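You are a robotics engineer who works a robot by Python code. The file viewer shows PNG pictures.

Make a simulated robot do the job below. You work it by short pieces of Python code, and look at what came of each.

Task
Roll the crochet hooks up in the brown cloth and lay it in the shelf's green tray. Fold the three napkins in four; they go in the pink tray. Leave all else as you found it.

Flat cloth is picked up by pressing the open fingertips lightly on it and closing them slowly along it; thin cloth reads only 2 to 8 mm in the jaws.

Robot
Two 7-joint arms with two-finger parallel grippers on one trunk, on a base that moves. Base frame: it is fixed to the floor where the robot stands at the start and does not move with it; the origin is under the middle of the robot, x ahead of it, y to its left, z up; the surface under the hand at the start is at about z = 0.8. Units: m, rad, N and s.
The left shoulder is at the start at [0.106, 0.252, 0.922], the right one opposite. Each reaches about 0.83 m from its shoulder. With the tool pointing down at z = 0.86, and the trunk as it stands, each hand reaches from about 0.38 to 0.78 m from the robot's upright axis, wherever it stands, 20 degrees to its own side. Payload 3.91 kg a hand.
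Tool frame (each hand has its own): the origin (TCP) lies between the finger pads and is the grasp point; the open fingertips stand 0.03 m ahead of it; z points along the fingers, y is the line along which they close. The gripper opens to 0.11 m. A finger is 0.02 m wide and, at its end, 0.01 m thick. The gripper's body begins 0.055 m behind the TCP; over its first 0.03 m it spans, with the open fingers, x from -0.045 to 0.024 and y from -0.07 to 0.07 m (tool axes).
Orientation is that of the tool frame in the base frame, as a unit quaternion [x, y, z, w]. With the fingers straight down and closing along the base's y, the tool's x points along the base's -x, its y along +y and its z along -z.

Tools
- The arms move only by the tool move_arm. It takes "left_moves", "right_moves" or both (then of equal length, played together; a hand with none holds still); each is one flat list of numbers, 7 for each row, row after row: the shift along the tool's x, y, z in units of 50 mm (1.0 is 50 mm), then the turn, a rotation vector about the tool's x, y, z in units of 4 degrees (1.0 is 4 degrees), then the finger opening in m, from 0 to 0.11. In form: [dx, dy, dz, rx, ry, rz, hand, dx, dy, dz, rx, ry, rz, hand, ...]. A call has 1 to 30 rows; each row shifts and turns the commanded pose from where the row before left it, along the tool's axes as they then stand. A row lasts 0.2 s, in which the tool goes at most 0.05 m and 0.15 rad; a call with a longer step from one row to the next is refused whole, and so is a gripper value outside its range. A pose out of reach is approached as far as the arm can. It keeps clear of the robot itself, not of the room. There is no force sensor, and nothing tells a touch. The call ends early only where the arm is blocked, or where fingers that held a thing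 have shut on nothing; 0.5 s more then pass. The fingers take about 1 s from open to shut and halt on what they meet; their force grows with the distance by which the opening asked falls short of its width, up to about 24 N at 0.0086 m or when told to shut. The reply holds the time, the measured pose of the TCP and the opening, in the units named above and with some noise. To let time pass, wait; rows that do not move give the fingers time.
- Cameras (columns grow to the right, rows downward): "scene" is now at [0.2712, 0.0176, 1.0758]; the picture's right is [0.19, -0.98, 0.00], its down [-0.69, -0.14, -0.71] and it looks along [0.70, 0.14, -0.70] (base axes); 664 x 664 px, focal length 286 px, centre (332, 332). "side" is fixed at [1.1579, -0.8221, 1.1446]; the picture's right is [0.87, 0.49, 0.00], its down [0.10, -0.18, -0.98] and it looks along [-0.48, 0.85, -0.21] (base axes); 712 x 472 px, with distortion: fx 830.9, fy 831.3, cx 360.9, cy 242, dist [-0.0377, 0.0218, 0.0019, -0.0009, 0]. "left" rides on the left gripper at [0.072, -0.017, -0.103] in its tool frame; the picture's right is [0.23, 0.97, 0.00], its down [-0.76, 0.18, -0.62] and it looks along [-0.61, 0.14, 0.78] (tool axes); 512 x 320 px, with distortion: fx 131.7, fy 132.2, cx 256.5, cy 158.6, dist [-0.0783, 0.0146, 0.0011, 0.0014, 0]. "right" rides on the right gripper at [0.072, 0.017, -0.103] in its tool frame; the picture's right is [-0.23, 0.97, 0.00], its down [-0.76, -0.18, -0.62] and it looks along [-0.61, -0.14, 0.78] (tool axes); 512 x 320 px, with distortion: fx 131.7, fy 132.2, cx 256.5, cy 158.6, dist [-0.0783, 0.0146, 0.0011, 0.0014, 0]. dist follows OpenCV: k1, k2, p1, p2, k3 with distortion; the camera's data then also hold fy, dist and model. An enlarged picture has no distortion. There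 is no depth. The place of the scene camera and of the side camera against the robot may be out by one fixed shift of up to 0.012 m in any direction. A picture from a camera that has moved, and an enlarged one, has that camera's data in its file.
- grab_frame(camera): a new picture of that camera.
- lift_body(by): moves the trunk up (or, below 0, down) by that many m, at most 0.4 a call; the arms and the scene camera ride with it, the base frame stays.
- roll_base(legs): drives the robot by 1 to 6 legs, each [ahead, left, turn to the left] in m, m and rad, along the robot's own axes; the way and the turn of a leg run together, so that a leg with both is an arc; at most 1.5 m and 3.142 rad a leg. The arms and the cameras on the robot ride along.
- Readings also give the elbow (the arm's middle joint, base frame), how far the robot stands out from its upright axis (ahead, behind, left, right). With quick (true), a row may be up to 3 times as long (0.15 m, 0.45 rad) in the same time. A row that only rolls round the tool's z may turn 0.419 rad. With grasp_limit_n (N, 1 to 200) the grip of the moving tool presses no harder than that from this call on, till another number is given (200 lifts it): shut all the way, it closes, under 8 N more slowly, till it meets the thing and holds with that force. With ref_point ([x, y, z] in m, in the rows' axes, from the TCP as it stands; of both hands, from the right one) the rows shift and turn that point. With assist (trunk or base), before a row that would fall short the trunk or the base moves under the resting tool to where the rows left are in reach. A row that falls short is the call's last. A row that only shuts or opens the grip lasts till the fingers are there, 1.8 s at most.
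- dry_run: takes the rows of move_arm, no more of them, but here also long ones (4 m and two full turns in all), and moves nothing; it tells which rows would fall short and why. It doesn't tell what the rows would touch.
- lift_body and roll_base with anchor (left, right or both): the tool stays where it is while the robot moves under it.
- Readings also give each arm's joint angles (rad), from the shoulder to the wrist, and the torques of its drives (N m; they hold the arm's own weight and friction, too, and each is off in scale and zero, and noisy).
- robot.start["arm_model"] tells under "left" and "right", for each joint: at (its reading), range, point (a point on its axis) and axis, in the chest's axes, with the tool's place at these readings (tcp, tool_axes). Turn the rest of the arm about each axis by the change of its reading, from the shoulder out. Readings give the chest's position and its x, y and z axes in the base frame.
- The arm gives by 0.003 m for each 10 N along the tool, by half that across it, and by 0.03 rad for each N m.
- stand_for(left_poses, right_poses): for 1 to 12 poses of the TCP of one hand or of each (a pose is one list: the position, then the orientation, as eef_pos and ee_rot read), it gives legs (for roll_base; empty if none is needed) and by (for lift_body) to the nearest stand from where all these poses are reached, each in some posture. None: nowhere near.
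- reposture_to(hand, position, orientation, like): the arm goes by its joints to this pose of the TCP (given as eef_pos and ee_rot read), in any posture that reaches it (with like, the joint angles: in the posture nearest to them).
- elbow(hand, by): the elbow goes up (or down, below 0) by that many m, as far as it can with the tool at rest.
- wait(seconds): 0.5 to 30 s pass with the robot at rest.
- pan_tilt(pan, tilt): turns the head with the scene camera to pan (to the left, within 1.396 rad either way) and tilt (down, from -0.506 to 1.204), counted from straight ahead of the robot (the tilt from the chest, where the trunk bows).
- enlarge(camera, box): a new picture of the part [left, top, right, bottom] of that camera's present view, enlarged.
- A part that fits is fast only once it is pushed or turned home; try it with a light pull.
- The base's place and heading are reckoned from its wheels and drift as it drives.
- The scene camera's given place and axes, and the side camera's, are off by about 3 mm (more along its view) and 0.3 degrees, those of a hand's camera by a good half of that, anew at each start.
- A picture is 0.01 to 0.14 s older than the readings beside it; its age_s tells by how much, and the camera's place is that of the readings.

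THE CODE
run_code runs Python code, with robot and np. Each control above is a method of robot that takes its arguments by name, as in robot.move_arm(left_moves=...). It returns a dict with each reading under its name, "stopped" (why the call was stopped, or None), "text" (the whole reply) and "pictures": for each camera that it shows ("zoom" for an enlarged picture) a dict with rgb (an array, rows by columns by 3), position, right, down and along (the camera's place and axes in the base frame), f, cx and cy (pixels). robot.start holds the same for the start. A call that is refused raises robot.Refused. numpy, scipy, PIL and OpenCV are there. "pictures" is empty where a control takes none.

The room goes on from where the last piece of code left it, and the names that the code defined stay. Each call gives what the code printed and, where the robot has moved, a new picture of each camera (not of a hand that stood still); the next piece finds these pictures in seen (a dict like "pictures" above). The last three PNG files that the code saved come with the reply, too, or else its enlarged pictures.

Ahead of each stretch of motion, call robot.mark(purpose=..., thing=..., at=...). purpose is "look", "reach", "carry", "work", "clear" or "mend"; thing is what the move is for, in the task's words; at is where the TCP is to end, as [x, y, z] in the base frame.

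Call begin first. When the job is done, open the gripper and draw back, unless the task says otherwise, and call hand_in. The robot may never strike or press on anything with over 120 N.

Request:
begin()

```text
The code runs in /workdir/runs/start0.
time: 0.0
left_eef_pos: [0.4633, 0.3772, 0.9693]
left_ee_rot: [0.004, 1.0, -0.002, 0.002]
left_grip_width: 0.11
left_joint angles: [2.901, 1.14, -1.628, 1.798, 1.967, -2.0, 0.731]
left_joint torques: [10.9, -6.54, 6.86, -2.07, 0.16, 0.01, -0.09]
left_elbow: [0.241, 0.5418, 1.0199]
right_eef_pos: [0.5161, -0.0605, 1.061]
right_ee_rot: [-0.003, 1.0, 0.0, 0.0]
right_grip_width: 0.11
right_joint angles: [2.845, 0.225, -1.401, 1.218, -1.101, 2.014, -1.997]
right_joint torques: [16.04, 1.2, 8.54, -1.16, -0.18, -0.13, 0.01]
right_elbow: [0.3808, -0.297, 1.1069]
trunk travel left (down, up): [-0.183, 0.331]
robot x, y, heading: [-0.0001, 0.0003, 0.002]
stands out: [0.57, 0.32, 0.61, 0.37]
chest position: [0.0905, -0.0001, 0.9353]
chest axes: [[0.7664, 0.0, -0.6423], [0.0, 1.0, 0.0], [0.6423, 0.0, 0.7664]]
head pan, tilt: [0.195, 0.78]
at 0 s; pictures: scene, right, left, side
```

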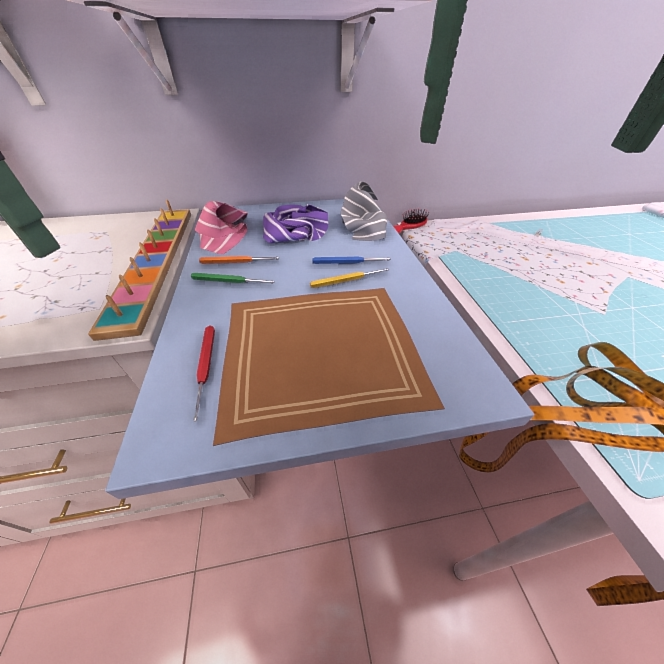

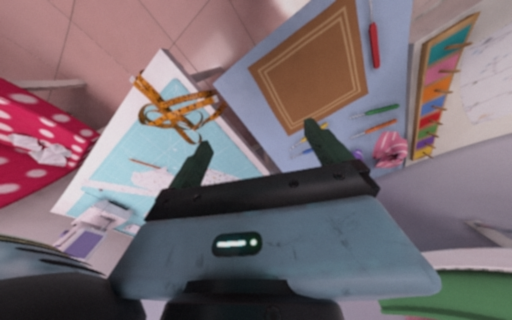

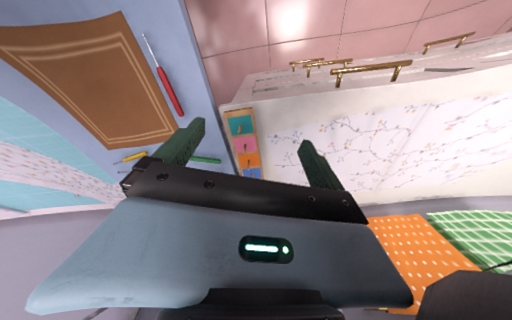

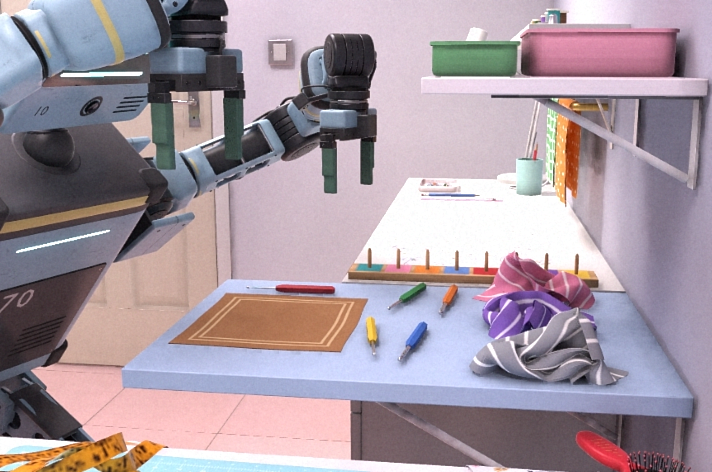

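```python
import numpy as np
from PIL import Image
print(robot.start.keys())
for k,v in robot.start.items():
    if k not in ('pictures','text'): print(k, v)
for k,p in robot.start['pictures'].items():
    print(k,{a:(b if a!='rgb' else b.shape) for a,b in p.items()})
r=robot.enlarge(camera='scene',box=[170,160,420,320])
Image.fromarray(r['pictures']['zoom']['rgb']).save('a.png')
print({a:(b if a!='rgb' else b.shape) for a,b in r['pictures']['zoom'].items()})
r=robot.enlarge(camera='side',box=[400,0,712,200])
Image.fromarray(r['pictures']['zoom']['rgb']).save('b.png')
r=robot.enlarge(camera='side',box=[440,230,712,430])
Image.fromarray(r['pictures']['zoom']['rgb']).save('c.png')
```

```text
dict_keys(['stopped', 'text', 'time', 'left_eef_pos', 'left_ee_rot', 'left_grip_width', 'left_joint angles', 'left_joint torques', 'left_elbow', 'right_eef_pos', 'right_ee_rot', 'right_grip_width', 'right_joint angles', 'right_joint torques', 'right_elbow', 'trunk travel left (down, up)', 'robot x, y, heading', 'stands out', 'chest position', 'chest axes', 'head pan, tilt', 'pictures', 'arm_model'])
stopped None
time 0.0
left_eef_pos [0.4633, 0.3772, 0.9693]
left_ee_rot [0.004, 1.0, -0.002, 0.002]
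left_grip_width 0.11
left_joint angles [2.901, 1.14, -1.628, 1.798, 1.967, -2.0, 0.731]
left_joint torques [10.9, -6.54, 6.86, -2.07, 0.16, 0.01, -0.09]
left_elbow [0.241, 0.5418, 1.0199]
right_eef_pos [0.5161, -0.0605, 1.061]
right_ee_rot [-0.003, 1.0, 0.0, 0.0]
right_grip_width 0.11
right_joint angles [2.845, 0.225, -1.401, 1.218, -1.101, 2.014, -1.997]
right_joint torques [16.04, 1.2, 8.54, -1.16, -0.18, -0.13, 0.01]
right_elbow [0.3808, -0.297, 1.1069]
trunk travel left (down, up) [-0.183, 0.331]
robot x, y, heading [-0.0001, 0.0003, 0.002]
stands out [0.57, 0.32, 0.61, 0.37]
chest position [0.0905, -0.0001, 0.9353]
chest axes [[0.7664, 0.0, -0.6423], [0.0, 1.0, 0.0], [0.6423, 0.0, 0.7664]]
head pan, tilt [0.195, 0.78]
arm_model {'left': {'at': [2.90109, 1.139, -1.62909, 1.79699, 1.96629, -1.99962, 0.73199], 'range': [[-1.15192, 2.96706], [-0.40143, 2.56563], [-2.56563, 2.56563], [0.03491, 2.51327], [-2.86234, 2.86234], [-2.00713, 2.00713], [-3.00197, 3.00197]], 'point': [[0.02, 0.182, 0.0], [0.02, 0.252, 0.0], [0.03, 0.3427, 0.0406], [0.0614, 0.5417, 0.1613], [0.09, 0.5054, 0.253], [0.1408, 0.3778, 0.4104], [0.1764, 0.3776, 0.3685]], 'axis': [[0.0, -1.0, 0.0], [-0.9712, 0.0, 0.2382], [-0.0997, -0.9082, -0.4065], [0.957, 0.0244, -0.2892], [-0.2433, 0.6109, -0.7534], [-0.5148, -0.7396, -0.4335], [-0.6465, 0.0029, 0.7629]], 'slides': [False, False, False, False, False, False, False], 'tcp': [0.2637, 0.3772, 0.2655], 'tool_axes': [[-0.7629, 0.0063, -0.6465], [0.0067, 1.0, 0.0019], [0.6465, -0.0029, -0.7629]]}, 'right': {'at': [2.84506, 0.22497, -1.40202, 1.21824, -1.10113, 2.01411, -1.99718], 'range': [[-1.15192, 2.96706], [-0.40143, 2.56563], [-2.56563, 2.56563], [0.03491, 2.51327], [-2.86234, 2.86234], [-2.00713, 2.00713], [-3.00197, 3.00197]], 'point': [[0.02, -0.182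, 0.0], [0.02, -0.252, 0.0], [0.0484, -0.2743, 0.0931], [0.1119, -0.2974, 0.318], [0.1217, -0.2326, 0.3972], [0.1234, -0.0603, 0.5153], [0.1587, -0.0603, 0.4731]], 'axis': [[0.0, -1.0, 0.0], [0.9563, 0.0, -0.2922], [0.2849, -0.2231, 0.9322], [-0.9537, -0.1637, 0.2523], [0.008, 0.8249, 0.5653], [-0.6997, 0.4085, -0.5862], [0.6419, -0.0008, -0.7668]], 'slides': [False, False, False, False, False, False, False], 'tcp': [0.2454, -0.0604, 0.3696], 'tool_axes': [[-0.7667, -0.0056, -0.6419], [-0.0038, 1.0, -0.0042], [0.6419, -0.0008, -0.7668]]}}
scene {'position': array([0.2712, 0.0176, 1.0758]), 'right': array([ 0.1948, -0.9808,  0.    ]), 'down': array([-0.69  , -0.137 , -0.7107]), 'along': array([ 0.6971,  0.1385, -0.7034]), 'f': 286.1, 'cx': 332.0, 'cy': 332.0, 'age_s': 0.019, 'rgb': (664, 664, 3)}
right {'position': array([ 0.4437, -0.0437,  1.1645]), 'right': array([ 0.2216,  0.9751, -0.0013]), 'down': array([ 0.7621, -0.1724,  0.6241]), 'along': array([ 0.6083, -0.1392, -0.7813]), 'f': 131.7, 'cx': 256.5, 'cy': 158.6, 'fy': 132.2, 'dist': array([-0.0783,  0.0146,  0.0011,  0.0014,  0.    ]), 'model': 'radial', 'age_s': 0.043, 'rgb': (320, 512, 3)}
left {'position': array([0.3904, 0.3607, 1.0731]), 'right': array([-0.2212,  0.9752, -0.005 ]), 'down': array([0.7585, 0.1754, 0.6277]), 'along': array([ 0.613 ,  0.1351, -0.7785]), 'f': 131.7, 'cx': 256.5, 'cy': 158.6, 'fy': 132.2, 'dist': array([-0.0783,  0.0146,  0.0011,  0.0014,  0.    ]), 'model': 'radial', 'age_s': 0.037, 'rgb': (320, 512, 3)}
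side {'position': array([ 1.1579, -0.8221,  1.1446]), 'right': array([0.8709, 0.4915, 0.    ]), 'down': array([ 0.1019, -0.1805, -0.9783]), 'along': array([-0.4808,  0.852 , -0.2073]), 'f': 830.9, 'cx': 360.9, 'cy': 242.0, 'fy': 831.3, 'dist': array([-0.0377,  0.0218,  0.0019, -0.0009,  0.    ]), 'model': 'radial', 'age_s': 0.035, 'rgb': (472, 712, 3)}
{'position': array([0.2712, 0.0176, 1.0758]), 'right': array([ 0.1948, -0.9808,  0.    ]), 'down': array([-0.69  , -0.137 , -0.7107]), 'along': array([ 0.6971,  0.1385, -0.7034]), 'f': 760.0, 'cx': 430.3, 'cy': 576.4, 'age_s': 0.019, 'rgb': (664, 664, 3)}
at 0 s; pictures: a.png, b.png, c.png
```

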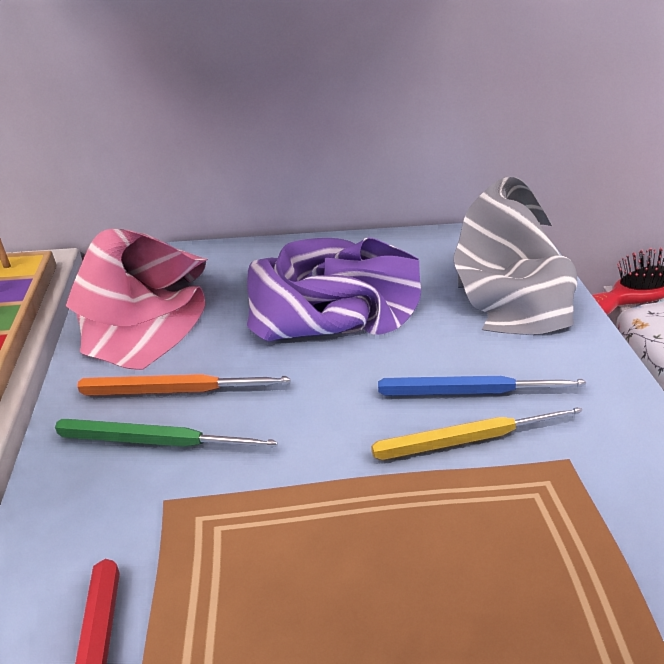

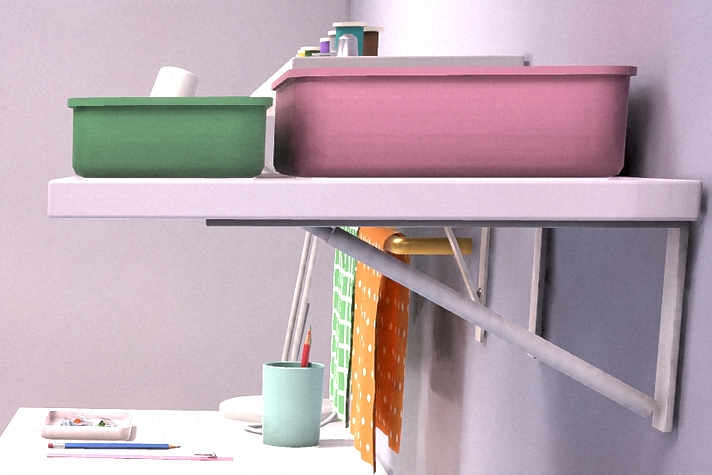

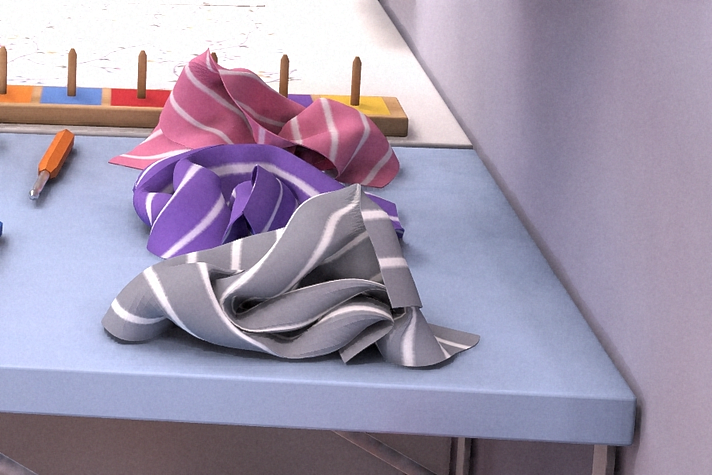

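```python
import cv2
from scipy.spatial.transform import Rotation as Rot
np.set_printoptions(precision=4,suppress=True,linewidth=150)
def ray(p,u,v):
    fx=p['f'];fy=p.get('fy',fx)
    if p.get('dist') is not None:
        K=np.array([[fx,0,p['cx']],[0,fy,p['cy']],[0,0,1.]])
        x,y=cv2.undistortPointsIter(np.array([[[u,v]]],float),K,np.array(p['dist'],float),None,None,(3,100,1e-9))[0,0]
    else: x=(u-p['cx'])/fx;y=(v-p['cy'])/fy
    d=x*np.array(p['right'])+y*np.array(p['down'])+np.array(p['along'])
    return np.array(p['position'],float),d/np.linalg.norm(d)
def onz(p,u,v,z):
    o,d=ray(p,u,v);return o+d*(z-o[2])/d[2]
def proj(p,X):
    X=np.atleast_2d(np.array(X,float))-p['position']
    c=np.stack([X@p['right'],X@p['down'],X@p['along']],1)
    K=np.array([[p['f'],0,p['cx']],[0,p.get('fy',p['f']),p['cy']],[0,0,1.]])
    d=np.array(p['dist'],float) if p.get('dist') is not None else np.zeros(5)
    return cv2.projectPoints(c,np.zeros(3),np.zeros(3),K,d)[0][:,0]
def tri(*obs):
    A=np.zeros((3,3));b=np.zeros(3);rs=[]
    for p,u,v in obs:
        o,d=ray(p,u,v);M=np.eye(3)-np.outer(d,d);A+=M;b+=M@o;rs.append((o,M))
    X=np.linalg.solve(A,b)
    return X,[round(float(np.linalg.norm(M@(X-o))),4) for o,M in rs]
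def zoom(cam,box,name=None):
    p=robot.enlarge(camera=cam,box=[int(b) for b in box])['pictures']['zoom']
    if name: Image.fromarray(p['rgb']).save(name)
    return p
S0=robot.start['pictures']['scene'];D0=robot.start['pictures']['side']
zs=zoom('scene',[170,240,470,470],'a.png')
zd=zoom('side',[110,250,470,400],'b.png')
for n,a,b in [('tnr',(533,415),(123,368)),('tnl',(107,490),(224,281)),('c_nr',(444,409),(169,343)),('c_fr',(385,288),(341,352)),('c_fl',(232,303),(367,298)),('c_nl',(214,445),(225,293))]:
    print(n,tri((S0,*a),(D0,*b)))
```

```text
tnr (array([ 0.4642, -0.1607,  0.7999]), [0.0011, 0.0011])
tnl (array([0.3104, 0.2249, 0.7993]), [0.003, 0.003])
c_nr (array([ 0.4523, -0.0686,  0.801 ]), [0.0008, 0.0008])
c_fr (array([0.6606, 0.008 , 0.8012]), [0.0011, 0.0011])
c_fl (array([0.5735, 0.2318, 0.803 ]), [0.0002, 0.0002])
c_nl (array([0.3668, 0.1534, 0.802 ]), [0.0003, 0.0003])
at 0 s; pictures: a.png, b.png
```

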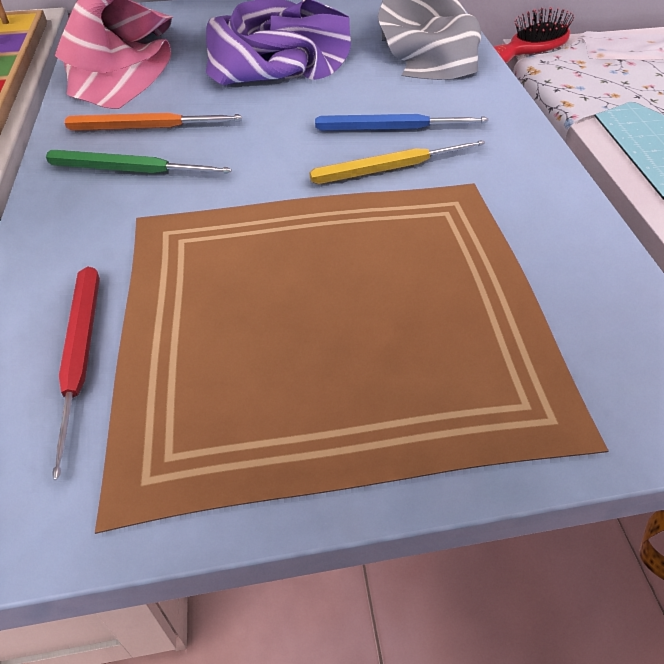

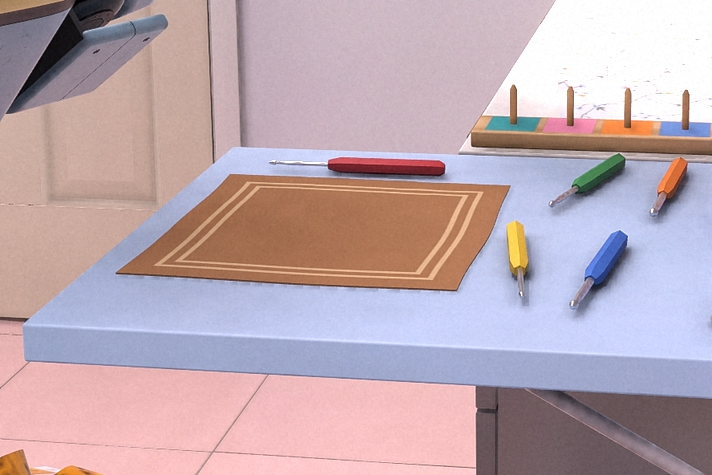

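```python
TH=0.379
ex=np.array([np.cos(TH),np.sin(TH),0]);ey=np.array([-np.sin(TH),np.cos(TH),0]);ez=np.array([0,0,1.])
RT=np.stack([ex,ey,ez],1)
def T(X): return np.array(X)@RT    # base->table frame (same origin)
def B(X): return RT@np.array(X,float)
def ortho(p,z=0.801,xr=(0.3,1.1),yr=(-0.4,0.2),s=1200,name=None,grid=0.05):
    H=int((xr[1]-xr[0])*s);W=int((yr[1]-yr[0])*s)
    xs=xr[1]-(np.arange(H)+.5)/s;ys=yr[1]-(np.arange(W)+.5)/s
    XX,YY=np.meshgrid(xs,ys,indexing='ij')
    P=np.stack([XX,YY,np.full_like(XX,z)],-1).reshape(-1,3)@RT.T
    X=P-p['position']
    c=np.stack([X@p['right'],X@p['down'],X@p['along']],1)
    x=c[:,0]/c[:,2];y=c[:,1]/c[:,2]
    bad=c[:,2]<0.01
    if p.get('dist') is not None:
        k1,k2,p1,p2,k3=p['dist'];r2=x*x+y*y
        bad|=r2>6
        g=1+k1*r2+k2*r2*r2+k3*r2**3
        x,y=x*g+2*p1*x*y+p2*(r2+2*x*x),y*g+p1*(r2+2*y*y)+2*p2*x*y
    u=x*p['f']+p['cx'];v=y*p.get('fy',p['f'])+p['cy']
    u[bad]=-10
    im=cv2.remap(np.ascontiguousarray(p['rgb']),u.reshape(H,W).astype('f4'),v.reshape(H,W).astype('f4'),cv2.INTER_CUBIC)
    if grid:
        ov=im.copy()
        for gx in np.arange(np.ceil(xr[0]/grid-1e-6)*grid,xr[1],grid):
            r=int((xr[1]-gx)*s);cv2.line(ov,(0,r),(W,r),(255,255,255),1);cv2.putText(im,'%.2f'%gx,(2,r-2),0,0.4,(0,0,0),1);cv2.putText(ov,'%.2f'%gx,(2,r-2),0,0.4,(0,0,0),1)
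        for gy in np.arange(np.ceil(yr[0]/grid-1e-6)*grid,yr[1],grid):
            c_=int((yr[1]-gy)*s);cv2.line(ov,(c_,0),(c_,H),(255,255,255),1);cv2.putText(im,'%.2f'%gy,(c_+2,12),0,0.4,(0,0,0),1);cv2.putText(ov,'%.2f'%gy,(c_+2,12),0,0.4,(0,0,0),1)
        im=cv2.addWeighted(im,0.7,ov,0.3,0)
    if name: Image.fromarray(im).save(name)
    return im
ortho(S0,name='a.png');
hk={}
for n,a,b,c,d in [('red',(88,269),(445,168),(57,477),(270,162)),('green',(48,157),(619,158),(231,170),(551,205)),('orange',(66,123),(681,163),(241,118),(653,214)),('blue',(315,123),(620,237),(487,119),(573,305)),('yellow',(311,177),(515,226),(483,143),(522,296))]:
    X,e=tri((zs,*a),(zd,*b));Y,e2=tri((zs,*c),(zd,*d));hk[n]=(T(X),T(Y))
    print(n,T(X),T(Y),e,e2,np.linalg.norm(X-Y))
for n,a,b in [('c_nr',(607,451),(116,273)),('c_fr',(475,183),(458,290)),('c_fl',(136,218),(509,186)),('c_nl',(95,532),(231,174))]:
    X,e=tri((zs,*a),(zd,*b));print(n,T(X),e)
for n,u,v in [('tfr',693,398),('tfl',624,293),('tnr',123,368),('tnl',224,281)]: print(n,T(onz(D0,u,v,0.8)))
```

```text
red [0.5658 0.0282 0.8071] [0.4253 0.0265 0.8069] [0.0002, 0.0002] [0.0004, 0.0004] 0.1404621901252248
green [0.6985 0.0723 0.8077] [ 0.6578 -0.0622  0.8068] [0.0005, 0.0005] [0.0006, 0.0006] 0.14050128376290594
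orange [0.7477 0.0661 0.807 ] [ 0.7314 -0.0733  0.8063] [0.0005, 0.0005] [0.0006, 0.0006] 0.14033502381375063
blue [ 0.7117 -0.1317  0.8069] [ 0.692  -0.2702  0.8073] [0.0006, 0.0006] [0.0009, 0.0009] 0.13986693847235693
yellow [ 0.6384 -0.1188  0.8073] [ 0.6597 -0.2562  0.8065] [0.001, 0.001] [0.0009, 0.0009] 0.13905260607387146
c_nr [ 0.3946 -0.2315  0.8011] [0.0004, 0.0004]
c_fr [ 0.6173 -0.2366  0.8014] [0.001, 0.001]
c_fl [0.6192 0.0043 0.8013] [0.0001, 0.0001]
c_nl [0.3986 0.0085 0.801 ] [0.0005, 0.0005]
tfr [ 1.0114 -0.3259  0.8   ]
tfl [1.0105 0.0961 0.8   ]
tnr [ 0.3729 -0.3207  0.8   ]
tnl [0.3721 0.0841 0.8   ]
at 0 s; pictures: a.png
```

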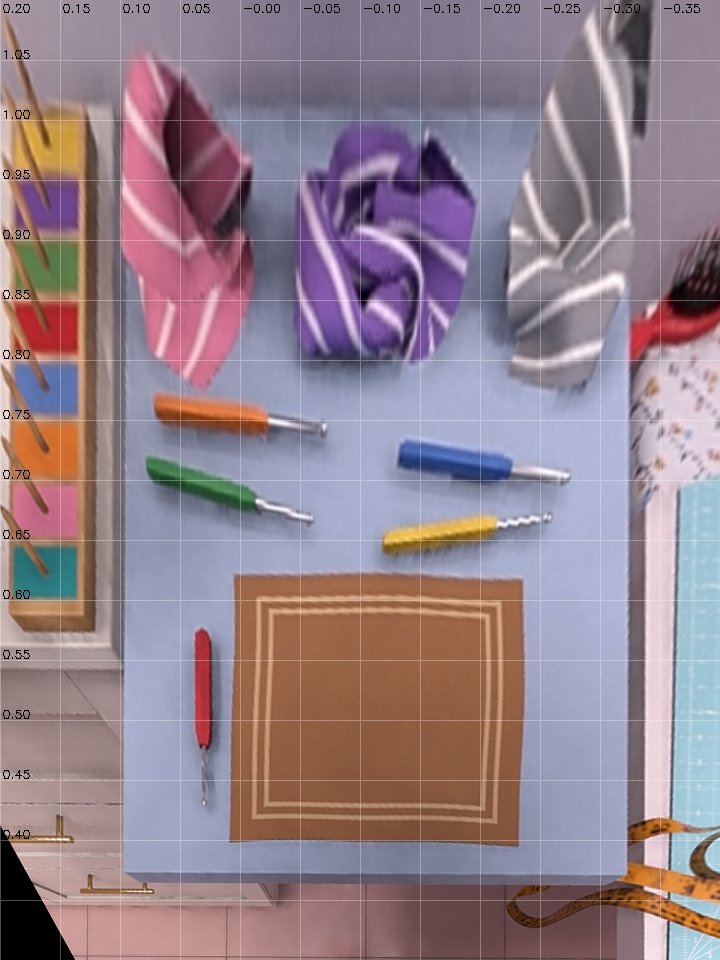

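```python
z1=zoom('scene',[60,0,420,130],'a.png')
z2=zoom('right',[360,200,512,320],'b.png')
z3=zoom('side',[0,0,420,330],'c.png')
R0=robot.start['pictures']['right']
def onx(p,u,v,x):
    o,d=ray(p,u,v);o=T(o);d=T(d);return o+d*(x-o[0])/d[0]
def ony(p,u,v,y):
    o,d=ray(p,u,v);o=T(o);d=T(d);return o+d*(y-o[1])/d[1]
print('cam',T(D0['position']),T(D0['along']))
print('shelf wall corner',onx(D0,707,79,1.011),onx(D0,707,96,1.011))
X=onx(D0,707,79,1.011)
print('shelf front corner',ony(D0,421,79,X[1]),ony(D0,421,95,X[1]))
for n,u,v in [('L br',178,95),('R br',345,92),('Lb',167,95),('Rb',353,92)]: print(n,onx(S0,u,v,1.005))
print('right table corner',T(onz(R0,162,48,0.75)),T(onz(S0,664,560,0.75)), T(onz(S0,460,572,0.0)))
print('cab',T(onz(S0,152,347,0.8)))
```

```text
cam [ 0.7716 -1.1922  1.1446] [-0.1314  0.9694 -0.2073]
shelf wall corner [ 1.011  -0.2787  1.1331] [ 1.011  -0.2838  1.1158]
shelf front corner [ 0.7133 -0.2787  1.1312] [ 0.7135 -0.2787  1.1141]
L br [1.005  0.0762 1.0133]
R br [ 1.005  -0.2492  1.0128]
Lb [1.005  0.0959 1.0136]
Rb [ 1.005  -0.2661  1.0126]
right table corner [ 0.2352 -0.3879  0.75  ] [ 0.2422 -0.3837  0.75  ] [ 0.2893 -0.4662  0.    ]
cab [0.5478 0.1007 0.8   ]
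at 0 s; pictures: a.png, b.png, c.png
```

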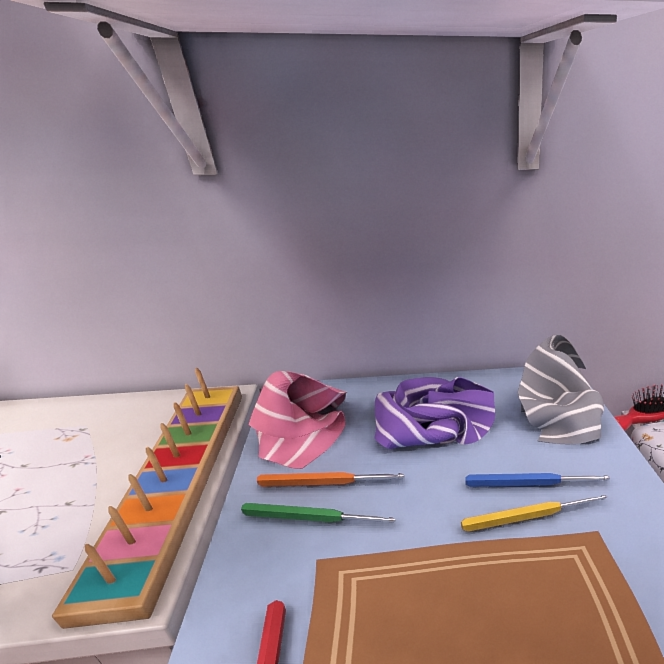

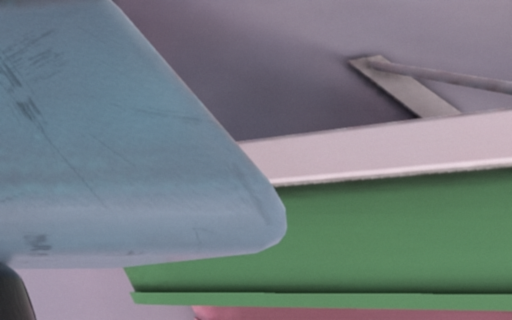

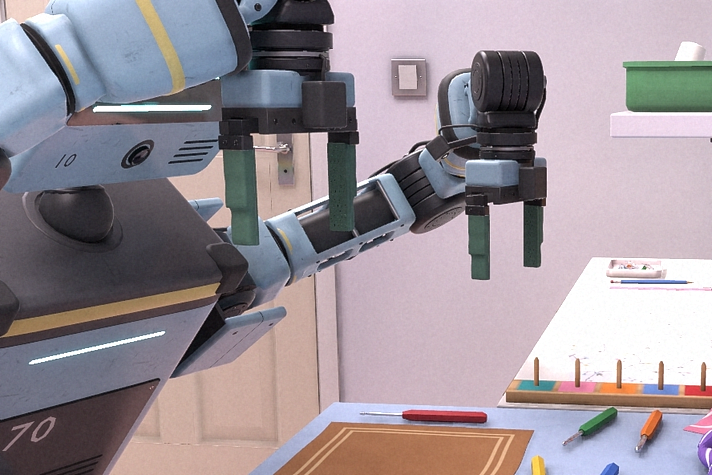

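```python
from scipy.optimize import least_squares
AM=robot.start['arm_model']
def fk_chest(h,q,full=False):
    m=AM[h];R=np.eye(3);t=np.zeros(3);pts=[];axs=[]
    for i in range(7):
        a=np.array(m['axis'][i]);a=a/np.linalg.norm(a);p=np.array(m['point'][i])
        pts.append(R@p+t);axs.append(R@a)
        th=q[i]-m['at'][i];K=np.array([[0,-a[2],a[1]],[a[2],0,-a[0]],[-a[1],a[0],0]])
        Ri=np.eye(3)+np.sin(th)*K+(1-np.cos(th))*K@K
        t=R@(p-Ri@p)+t;R=R@Ri
    P=R@np.array(m['tcp'])+t;Rt=R@np.array(m['tool_axes']).T
    return (P,Rt,np.array(pts),np.array(axs)) if full else (P,Rt)
def chest(r): return np.array(r['chest position']),np.array(r['chest axes']).T
def fk(h,q,ch):
    P,R,pts,ax=fk_chest(h,q,True);return ch[0]+ch[1]@P,ch[1]@R,ch[0]+pts@ch[1].T
st=robot.start
for h in('left','right'):
    P,R,pts=fk(h,st[h+'_joint angles'],chest(st));print(P,st[h+'_eef_pos'],Rot.from_matrix(R).as_quat());print(pts)
for u,v in [(75,300),(40,370),(135,205),(0,400),(90,440)]: print(u,v,ony(D0,u,v,0.0),ony(D0,u,v,-0.15))
def ori(yaw=0,pitch=0,roll=0,side=0):
    # table-frame tool orientation. pitch>0: fingers point forward(+x); side>0: fingers point to +y; yaw about vertical; roll about tool z (deg)
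    R0=np.array([[-1,0,0],[0,1,0],[0,0,-1.]])
    return Rot.from_euler('z',yaw,degrees=True).as_matrix()@Rot.from_euler('x',side,degrees=True).as_matrix()@Rot.from_euler('y',-pitch,degrees=True).as_matrix()@R0@Rot.from_euler('z',roll,degrees=True).as_matrix()
def pose7(p,R): return list(B(p))+list(Rot.from_matrix(RT@R).as_quat())
print(robot.stand_for(left_poses=[pose7([0.41,-0.03,0.83],ori()),pose7([0.65,-0.03,0.83],ori())],right_poses=[pose7([0.41,-0.2,0.83],ori()),pose7([0.65,-0.2,0.83],ori())])['text'])
print(robot.stand_for(left_poses=[pose7([0.77,-0.08,1.17],ori())])['text'])
print(robot.stand_for(left_poses=[pose7([0.9,-0.08,1.2],ori(pitch=45))])['text'])
```

```text
[0.4627 0.3771 0.9695] [0.4633, 0.3772, 0.9693] [ 0.004   1.     -0.0017  0.0028]
[[0.1058 0.1819 0.9225]
 [0.1058 0.2519 0.9225]
 [0.1395 0.3426 0.9471]
 [0.2409 0.5418 1.0193]
 [0.3217 0.5055 1.0713]
 [0.4616 0.3779 1.1595]
 [0.462  0.3776 1.1045]]
[ 0.5159 -0.0604  1.0612] [0.5161, -0.0605, 1.061] [-0.0029  1.      0.0002 -0.0002]
[[ 0.1058 -0.1821  0.9225]
 [ 0.1058 -0.2521  0.9225]
 [ 0.1874 -0.2744  0.9756]
 [ 0.3805 -0.2975  1.1071]
 [ 0.4389 -0.2327  1.1616]
 [ 0.5159 -0.0605  1.2512]
 [ 0.5159 -0.0605  1.1962]]
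75 300 [0.1529 0.     0.7831] [ 0.2308 -0.15    0.8286]
40 370 [0.083  0.     0.6623] [ 0.1697 -0.15    0.7229]
135 205 [0.2619 0.     0.9377] [ 0.326  -0.15    0.9637]
0 400 [0.007  0.     0.6058] [ 0.1032 -0.15    0.6736]
90 440 [0.1607 0.     0.5447] [ 0.2376 -0.15    0.6202]
legs: [[0.15, 0.075, 0.0]]
by: 0.1
legs: [[0.225, 0.0, 0.0]]
by: 0.2
legs: [[0.225, 0.0, 0.0]]
by: 0.2
at 0 s; pictures: scene, side
```

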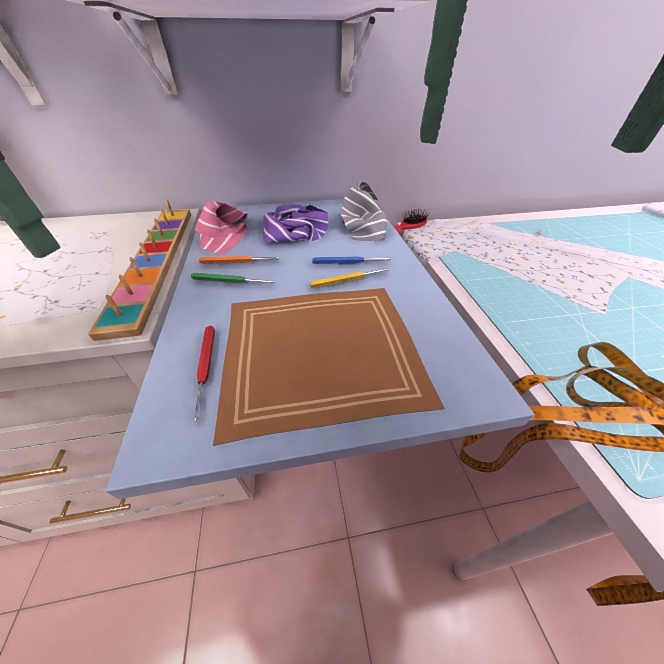

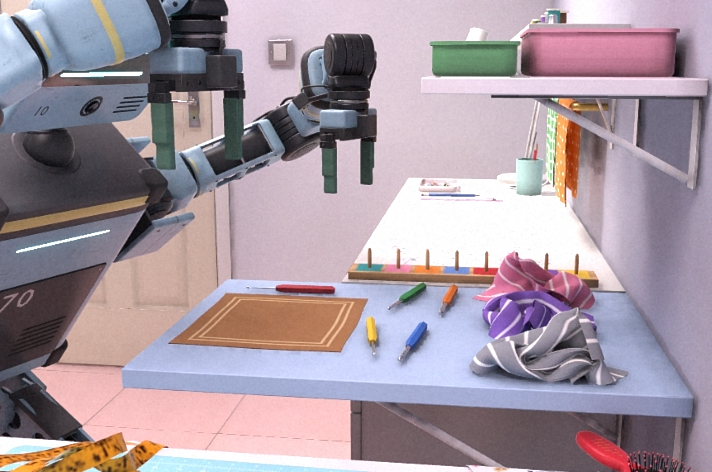

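```python
import time
LO={h:np.array(AM[h]['range'])[:,0] for h in AM};HI={h:np.array(AM[h]['range'])[:,1] for h in AM}
def ik(h,P,R,ch,q0,iters=60,cen=0.05):
    # P,R in same frame as ch
    Pc=ch[1].T@(P-ch[0]);Rc=ch[1].T@R
    q=np.array(q0,float);mid=(LO[h]+HI[h])/2;half=(HI[h]-LO[h])/2
    for it in range(iters):
        p,r,pts,ax=fk_chest(h,q,True)
        e=np.r_[Pc-p,0.2*cv2.Rodrigues(Rc@r.T)[0].ravel()]
        J=np.vstack([np.cross(ax,p-pts).T,0.2*ax.T])
        w=np.ones(7)
        g=-((q-mid)/half)**7*cen*3 if it<iters-12 else np.zeros(7)
        for k in range(3):
            Jw=J*w;Ji=Jw.T@np.linalg.inv(Jw@Jw.T+1e-4*np.eye(6))
            dq=Ji@e+(np.eye(7)-Ji@Jw)@(g*w)
            bad=((q+dq>HI[h])|(q+dq<LO[h]))&(w>0)&((q>=HI[h]-1e-6)|(q<=LO[h]+1e-6))
            if not bad.any():break
            w[bad]=0
        m=np.abs(dq).max()
        if m>0.3:dq*=0.3/m
        q=np.clip(q+dq,LO[h],HI[h])
    p,r=fk_chest(h,q)
    err=np.linalg.norm(Pc-p)+0.2*np.linalg.norm(cv2.Rodrigues(Rc@r.T)[0])
    return q,err,np.minimum(q-LO[h],HI[h]-q).min()
def mkch(x,y,z,pitch): return np.array([x,y,z]),Rot.from_euler('y',pitch,degrees=True).as_matrix()
t=time.time()
for (x,z,pt) in [(0.09,0.935,40),(0.09,1.05,30),(0.09,1.15,15),(0.15,1.15,15),(0.09,1.25,0)]:
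    ch=mkch(x,-0.114,z,pt);print('chest',x,z,pt)
    for o,nm in [(ori(),'down'),(ori(yaw=-90),'yaw-90'),(ori(yaw=90),'yaw90'),(ori(pitch=35),'p35')]:
        s=''
        for px in (0.4,0.5,0.6,0.7,0.8):
            q,e,m=ik('left',np.array([px,-0.05,0.83]),o,ch,st['left_joint angles'],40)
            s+=' %.2f:%s'%(px,'%.2f'%m if e<0.002 else 'X%.3f'%e)
        print('  ',nm,s)
print(time.time()-t)
```

```text
chest 0.09 0.935 40
   down  0.40:0.38 0.50:0.39 0.60:0.38 0.70:0.33 0.80:X0.086
   yaw-90  0.40:0.38 0.50:0.38 0.60:0.36 0.70:0.31 0.80:X0.087
   yaw90  0.40:X0.013 0.50:0.09 0.60:0.38 0.70:0.34 0.80:X0.090
   p35  0.40:0.05 0.50:0.33 0.60:0.51 0.70:0.56 0.80:0.45
chest 0.09 1.05 30
   down  0.40:0.33 0.50:0.61 0.60:0.58 0.70:0.43 0.80:X0.083
   yaw-90  0.40:0.33 0.50:0.58 0.60:0.55 0.70:0.43 0.80:X0.082
   yaw90  0.40:0.00 0.50:0.03 0.60:0.35 0.70:0.42 0.80:X0.080
   p35  0.40:0.04 0.50:0.31 0.60:0.65 0.70:0.71 0.80:0.46
chest 0.09 1.15 15
   down  0.40:0.40 0.50:0.69 0.60:0.66 0.70:0.36 0.80:X0.091
   yaw-90  0.40:0.40 0.50:0.70 0.60:0.67 0.70:0.36 0.80:X0.091
   yaw90  0.40:0.00 0.50:0.01 0.60:0.35 0.70:0.36 0.80:X0.091
   p35  0.40:0.17 0.50:0.43 0.60:0.69 0.70:0.66 0.80:0.36
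chest 0.15 1.15 15
   down  0.40:0.23 0.50:0.53 0.60:0.71 0.70:0.58 0.80:X0.030
   yaw-90  0.40:0.23 0.50:0.53 0.60:0.72 0.70:0.59 0.80:X0.030
   yaw90  0.40:X0.043 0.50:0.04 0.60:0.14 0.70:0.50 0.80:X0.029
   p35  0.40:0.06 0.50:0.27 0.60:0.55 0.70:0.71 0.80:0.58
chest 0.09 1.25 0
   down  0.40:0.57 0.50:0.63 0.60:0.58 0.70:X0.022 0.80:X0.120
   yaw-90  0.40:0.55 0.50:0.61 0.60:0.58 0.70:X0.023 0.80:X0.117
   yaw90  0.40:0.20 0.50:0.12 0.60:0.42 0.70:X0.020 0.80:X0.123
   p35  0.40:0.41 0.50:0.60 0.60:0.65 0.70:0.57 0.80:X0.040
0.8255937099456787
at 0 s; pictures: none, as the robot has not moved
```

```python
robot.mark(purpose='reach',thing='crochet hooks',at=[0.463,0.377,1.17])
r=robot.lift_body(by=0.2);print(r['text'])
```

```text
time: 3.1
left_eef_pos: [0.4636, 0.3772, 1.1685]
left_ee_rot: [0.004, 1.0, -0.001, 0.002]
left_grip_width: 0.11
left_joint angles: [2.613, 1.051, -1.571, 1.649, 1.899, -2.009, 0.665]
left_joint torques: [12.92, -6.05, 7.25, -1.89, 0.2, -0.11, -0.08]
left_elbow: [0.2309, 0.526, 1.218]
right_eef_pos: [0.5165, -0.0609, 1.26]
right_ee_rot: [-0.003, 1.0, 0.001, -0.001]
right_grip_width: 0.11
right_joint angles: [2.665, 0.15, -1.497, 1.004, -1.121, 2.007, -2.168]
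right_joint torques: [17.03, 1.25, 8.18, -1.29, -0.13, -0.03, -0.04]
right_elbow: [0.342, -0.2721, 1.309]
trunk travel left (down, up): [-0.383, 0.131]
robot x, y, heading: [-0.0001, 0.0003, 0.002]
stands out: [0.57, 0.3, 0.59, 0.34]
chest position: [0.05, 0.0001, 1.1281]
chest axes: [[0.8801, 0.0, -0.4749], [0.0, 1.0, 0.0], [0.4749, 0.0, 0.8801]]
head pan, tilt: [0.195, 0.78]
at 3 s; pictures: scene, right, left, side
```

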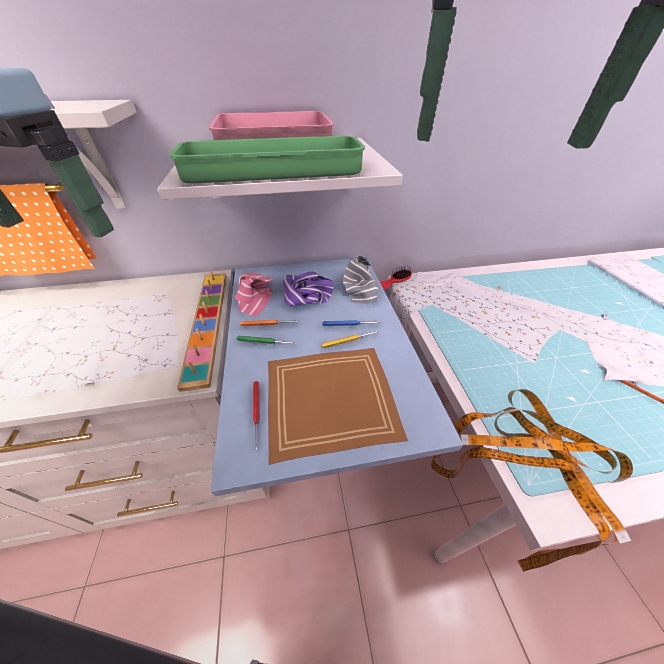

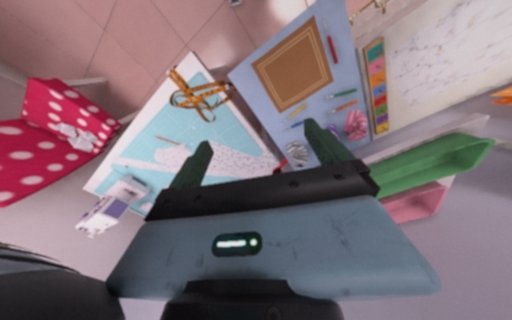

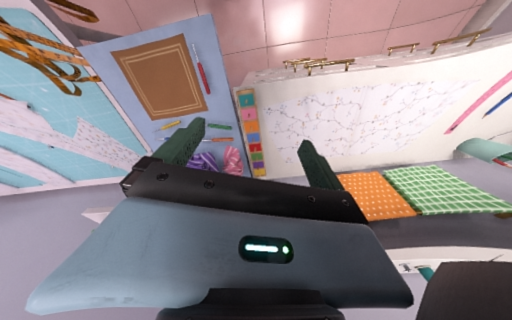

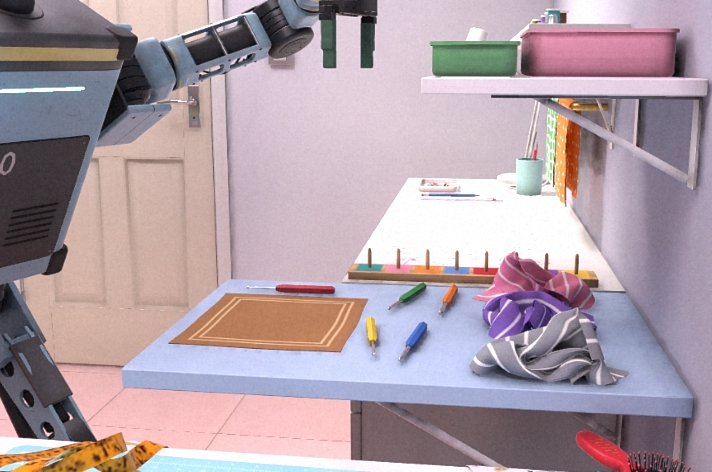

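```python
S1=seen['scene'];R1=seen['right'];L1=seen['left']
zs1=zoom('scene',[150,90,410,230],'a.png')
z2=zoom('right',[130,0,330,110],'b.png')
z3=zoom('scene',[200,480,560,664],'c.png')
print(T(onz(S1,440,557,0)),T(onz(S1,530,552,0.75)))
print(T(onz(S1,257,660,0.2)),T(onz(R1,235,3,0.2)))
```

```text
[ 0.289  -0.4682  0.    ] [ 0.2188 -0.3657  0.75  ]
[0.168  0.1355 0.2   ] [ 0.0824 -0.1512  0.2   ]
at 3 s; pictures: a.png, b.png, c.png
```

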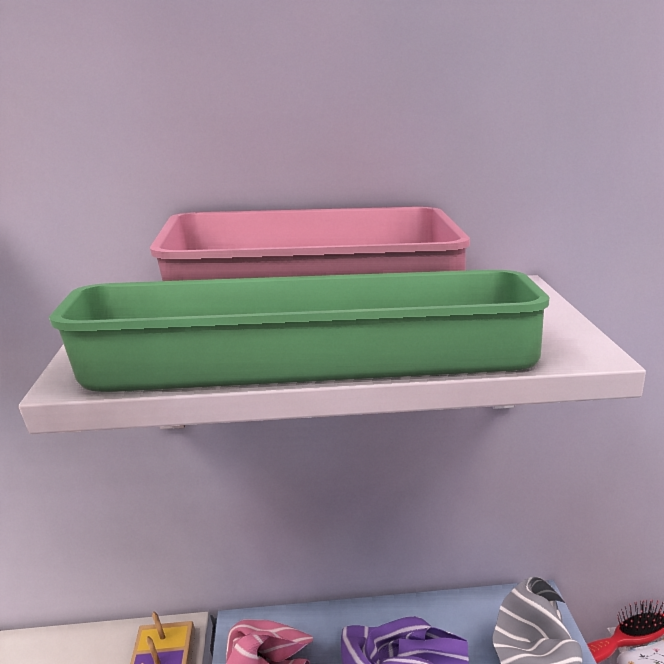

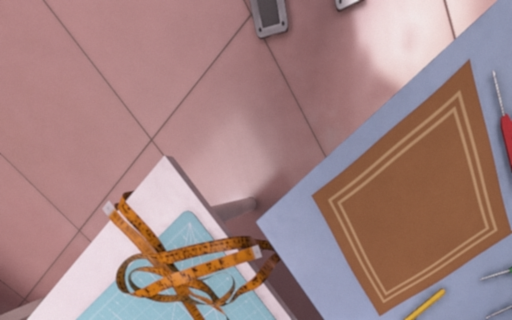

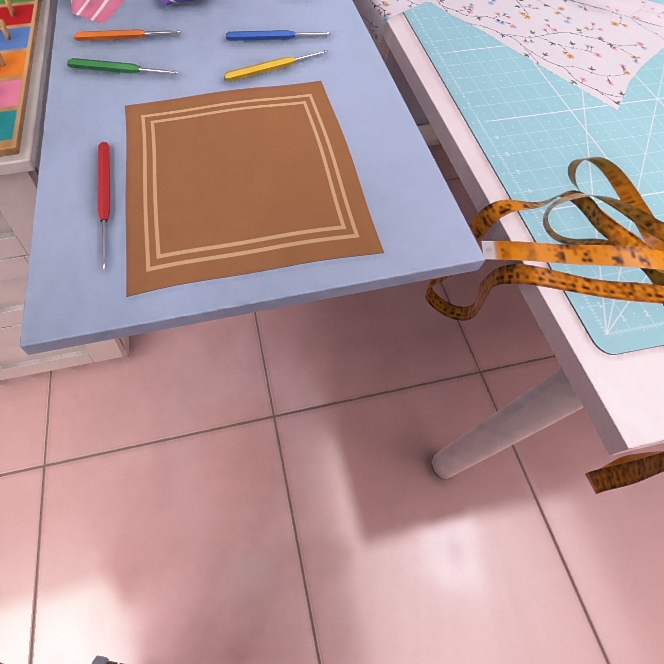

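```python
print('shelf',[T(onz(zs1,u,v,1.132)) for u,v in [(20,405),(645,371),(537,276)]])
print('green h',ony(D0,430,42,-0.2),ony(D0,520,42,-0.2),'pink h',ony(D0,524,29,-0.17),ony(D0,679,28,-0.17))
print('green',[T(onz(zs1,u,v,1.174)) for u,v in [(50,322),(551,299),(520,270),(80,287)]])
print('pink',[T(onz(zs1,u,v,1.189)) for u,v in [(149,250),(471,239),(437,207),(172,214)]])
def leg_to(xT,yT,th,r):
    x,y,h=r['robot x, y, heading'];d=B([xT,yT,0])[:2]-np.array([x,y])
    d=np.array([[np.cos(h),np.sin(h)],[-np.sin(h),np.cos(h)]])@d;a=th-h
    V=np.eye(2) if abs(a)<1e-4 else np.array([[np.sin(a)/a,-(1-np.cos(a))/a],[(1-np.cos(a))/a,np.sin(a)/a]])
    v=np.linalg.solve(V,d);return [float(v[0]),float(v[1]),float(a)]
lg=leg_to(0.07,-0.112,TH,r);print(lg)
robot.mark(purpose='reach',thing='crochet hooks',at=list(B([0.53,0.265,1.17])))
r=robot.roll_base(legs=[lg]);print(r['text'])
r=robot.pan_tilt(pan=0.0,tilt=0.48);print(r['head pan, tilt'])
```

```text
shelf [array([0.711 , 0.1173, 1.132 ]), array([ 0.7045, -0.2765,  1.132 ]), array([ 0.9947, -0.2774,  1.132 ])]
green h [ 0.7182 -0.2     1.1725] [ 0.8214 -0.2     1.1725] pink h [ 0.8271 -0.17    1.1883] [ 1.0039 -0.17    1.1895]
green [array([0.7128, 0.0847, 1.174 ]), array([ 0.7128, -0.2105,  1.174 ]), array([ 0.7977, -0.2111,  1.174 ]), array([0.7999, 0.0838, 1.174 ])]
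pink [array([0.8226, 0.0387, 1.189 ]), array([ 0.8224, -0.1806,  1.189 ]), array([ 0.9714, -0.1797,  1.189 ]), array([0.9742, 0.0381, 1.189 ])]
[0.09032257566029323, -0.09779068189570099, 0.377]
time: 5.0
left_eef_pos: [0.3963, 0.4434, 1.1693]
left_ee_rot: [-0.187, 0.982, 0.0, 0.004]
left_grip_width: 0.11
left_joint angles: [2.615, 1.051, -1.571, 1.648, 1.899, -2.009, 0.667]
left_joint torques: [12.78, -5.87, 7.16, -1.68, 0.13, -0.06, -0.06]
left_elbow: [0.125, 0.494, 1.2181]
right_eef_pos: [0.6089, 0.0567, 1.2604]
right_ee_rot: [-0.192, 0.981, 0.001, 0.0]
right_grip_width: 0.11
right_joint angles: [2.667, 0.15, -1.497, 1.004, -1.121, 2.007, -2.168]
right_joint torques: [16.81, 1.92, 7.94, -1.14, -0.16, -0.1, 0.0]
right_elbow: [0.5251, -0.205, 1.3089]
trunk travel left (down, up): [-0.383, 0.132]
robot x, y, heading: [0.111, -0.0793, 0.381]
stands out: [0.57, 0.3, 0.59, 0.34]
chest position: [0.1537, -0.0611, 1.1281]
chest axes: [[0.8162, 0.3286, -0.4753], [-0.3734, 0.9277, 0.0001], [0.4409, 0.1774, 0.8798]]
head pan, tilt: [0.195, 0.78]
[0.002, 0.482]
at 6 s; pictures: scene, right, left, side
```

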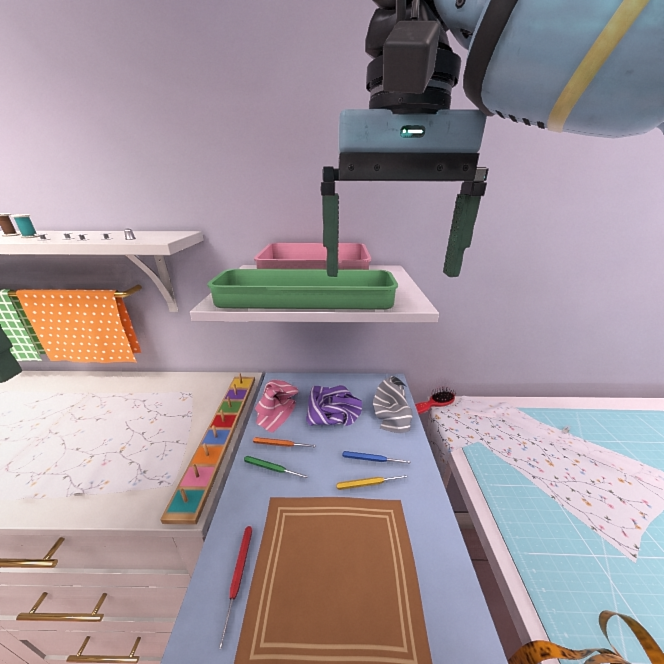

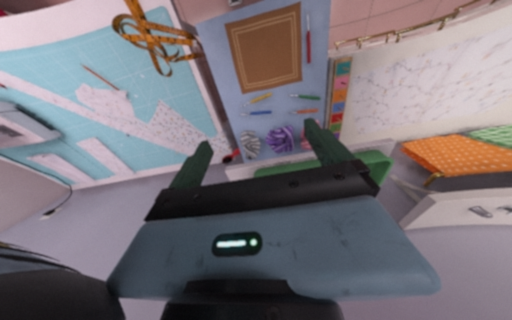

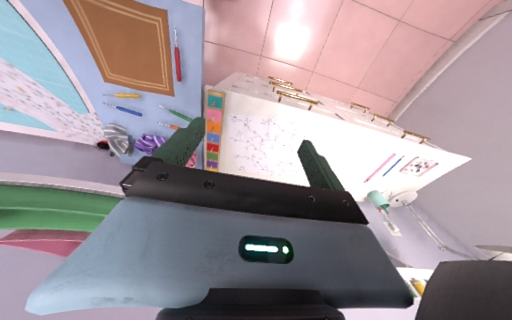

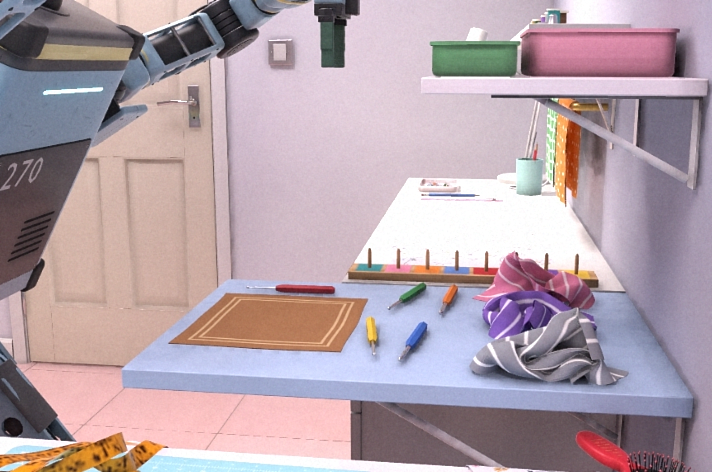

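```python
S2=robot.grab_frame(camera='scene')['pictures']['scene']
print(T(S2['position']),T(S2['along']))
r=robot.pan_tilt(pan=0.0,tilt=0.85)
S3=robot.grab_frame(camera='scene')['pictures']['scene']
print(T(S3['position']),T(S3['along']))
c=proj(S3,B([0.62,-0.114,0.8]))[0];print(c)
zs=zoom('scene',[c[0]-150,c[1]-130,c[0]+150,c[1]+170],'a.png')
ortho(zs,z=0.807,xr=(0.35,0.85),yr=(-0.35,0.12),s=1800,name='b.png');
```

```text
[ 0.2931 -0.1127  1.314 ] [ 0.8864  0.0057 -0.4628]
[ 0.2773 -0.113   1.279 ] [ 0.6605  0.003  -0.7508]
[333.2473 360.824 ]
at 7 s; pictures: scene, side, a.png, b.png
```

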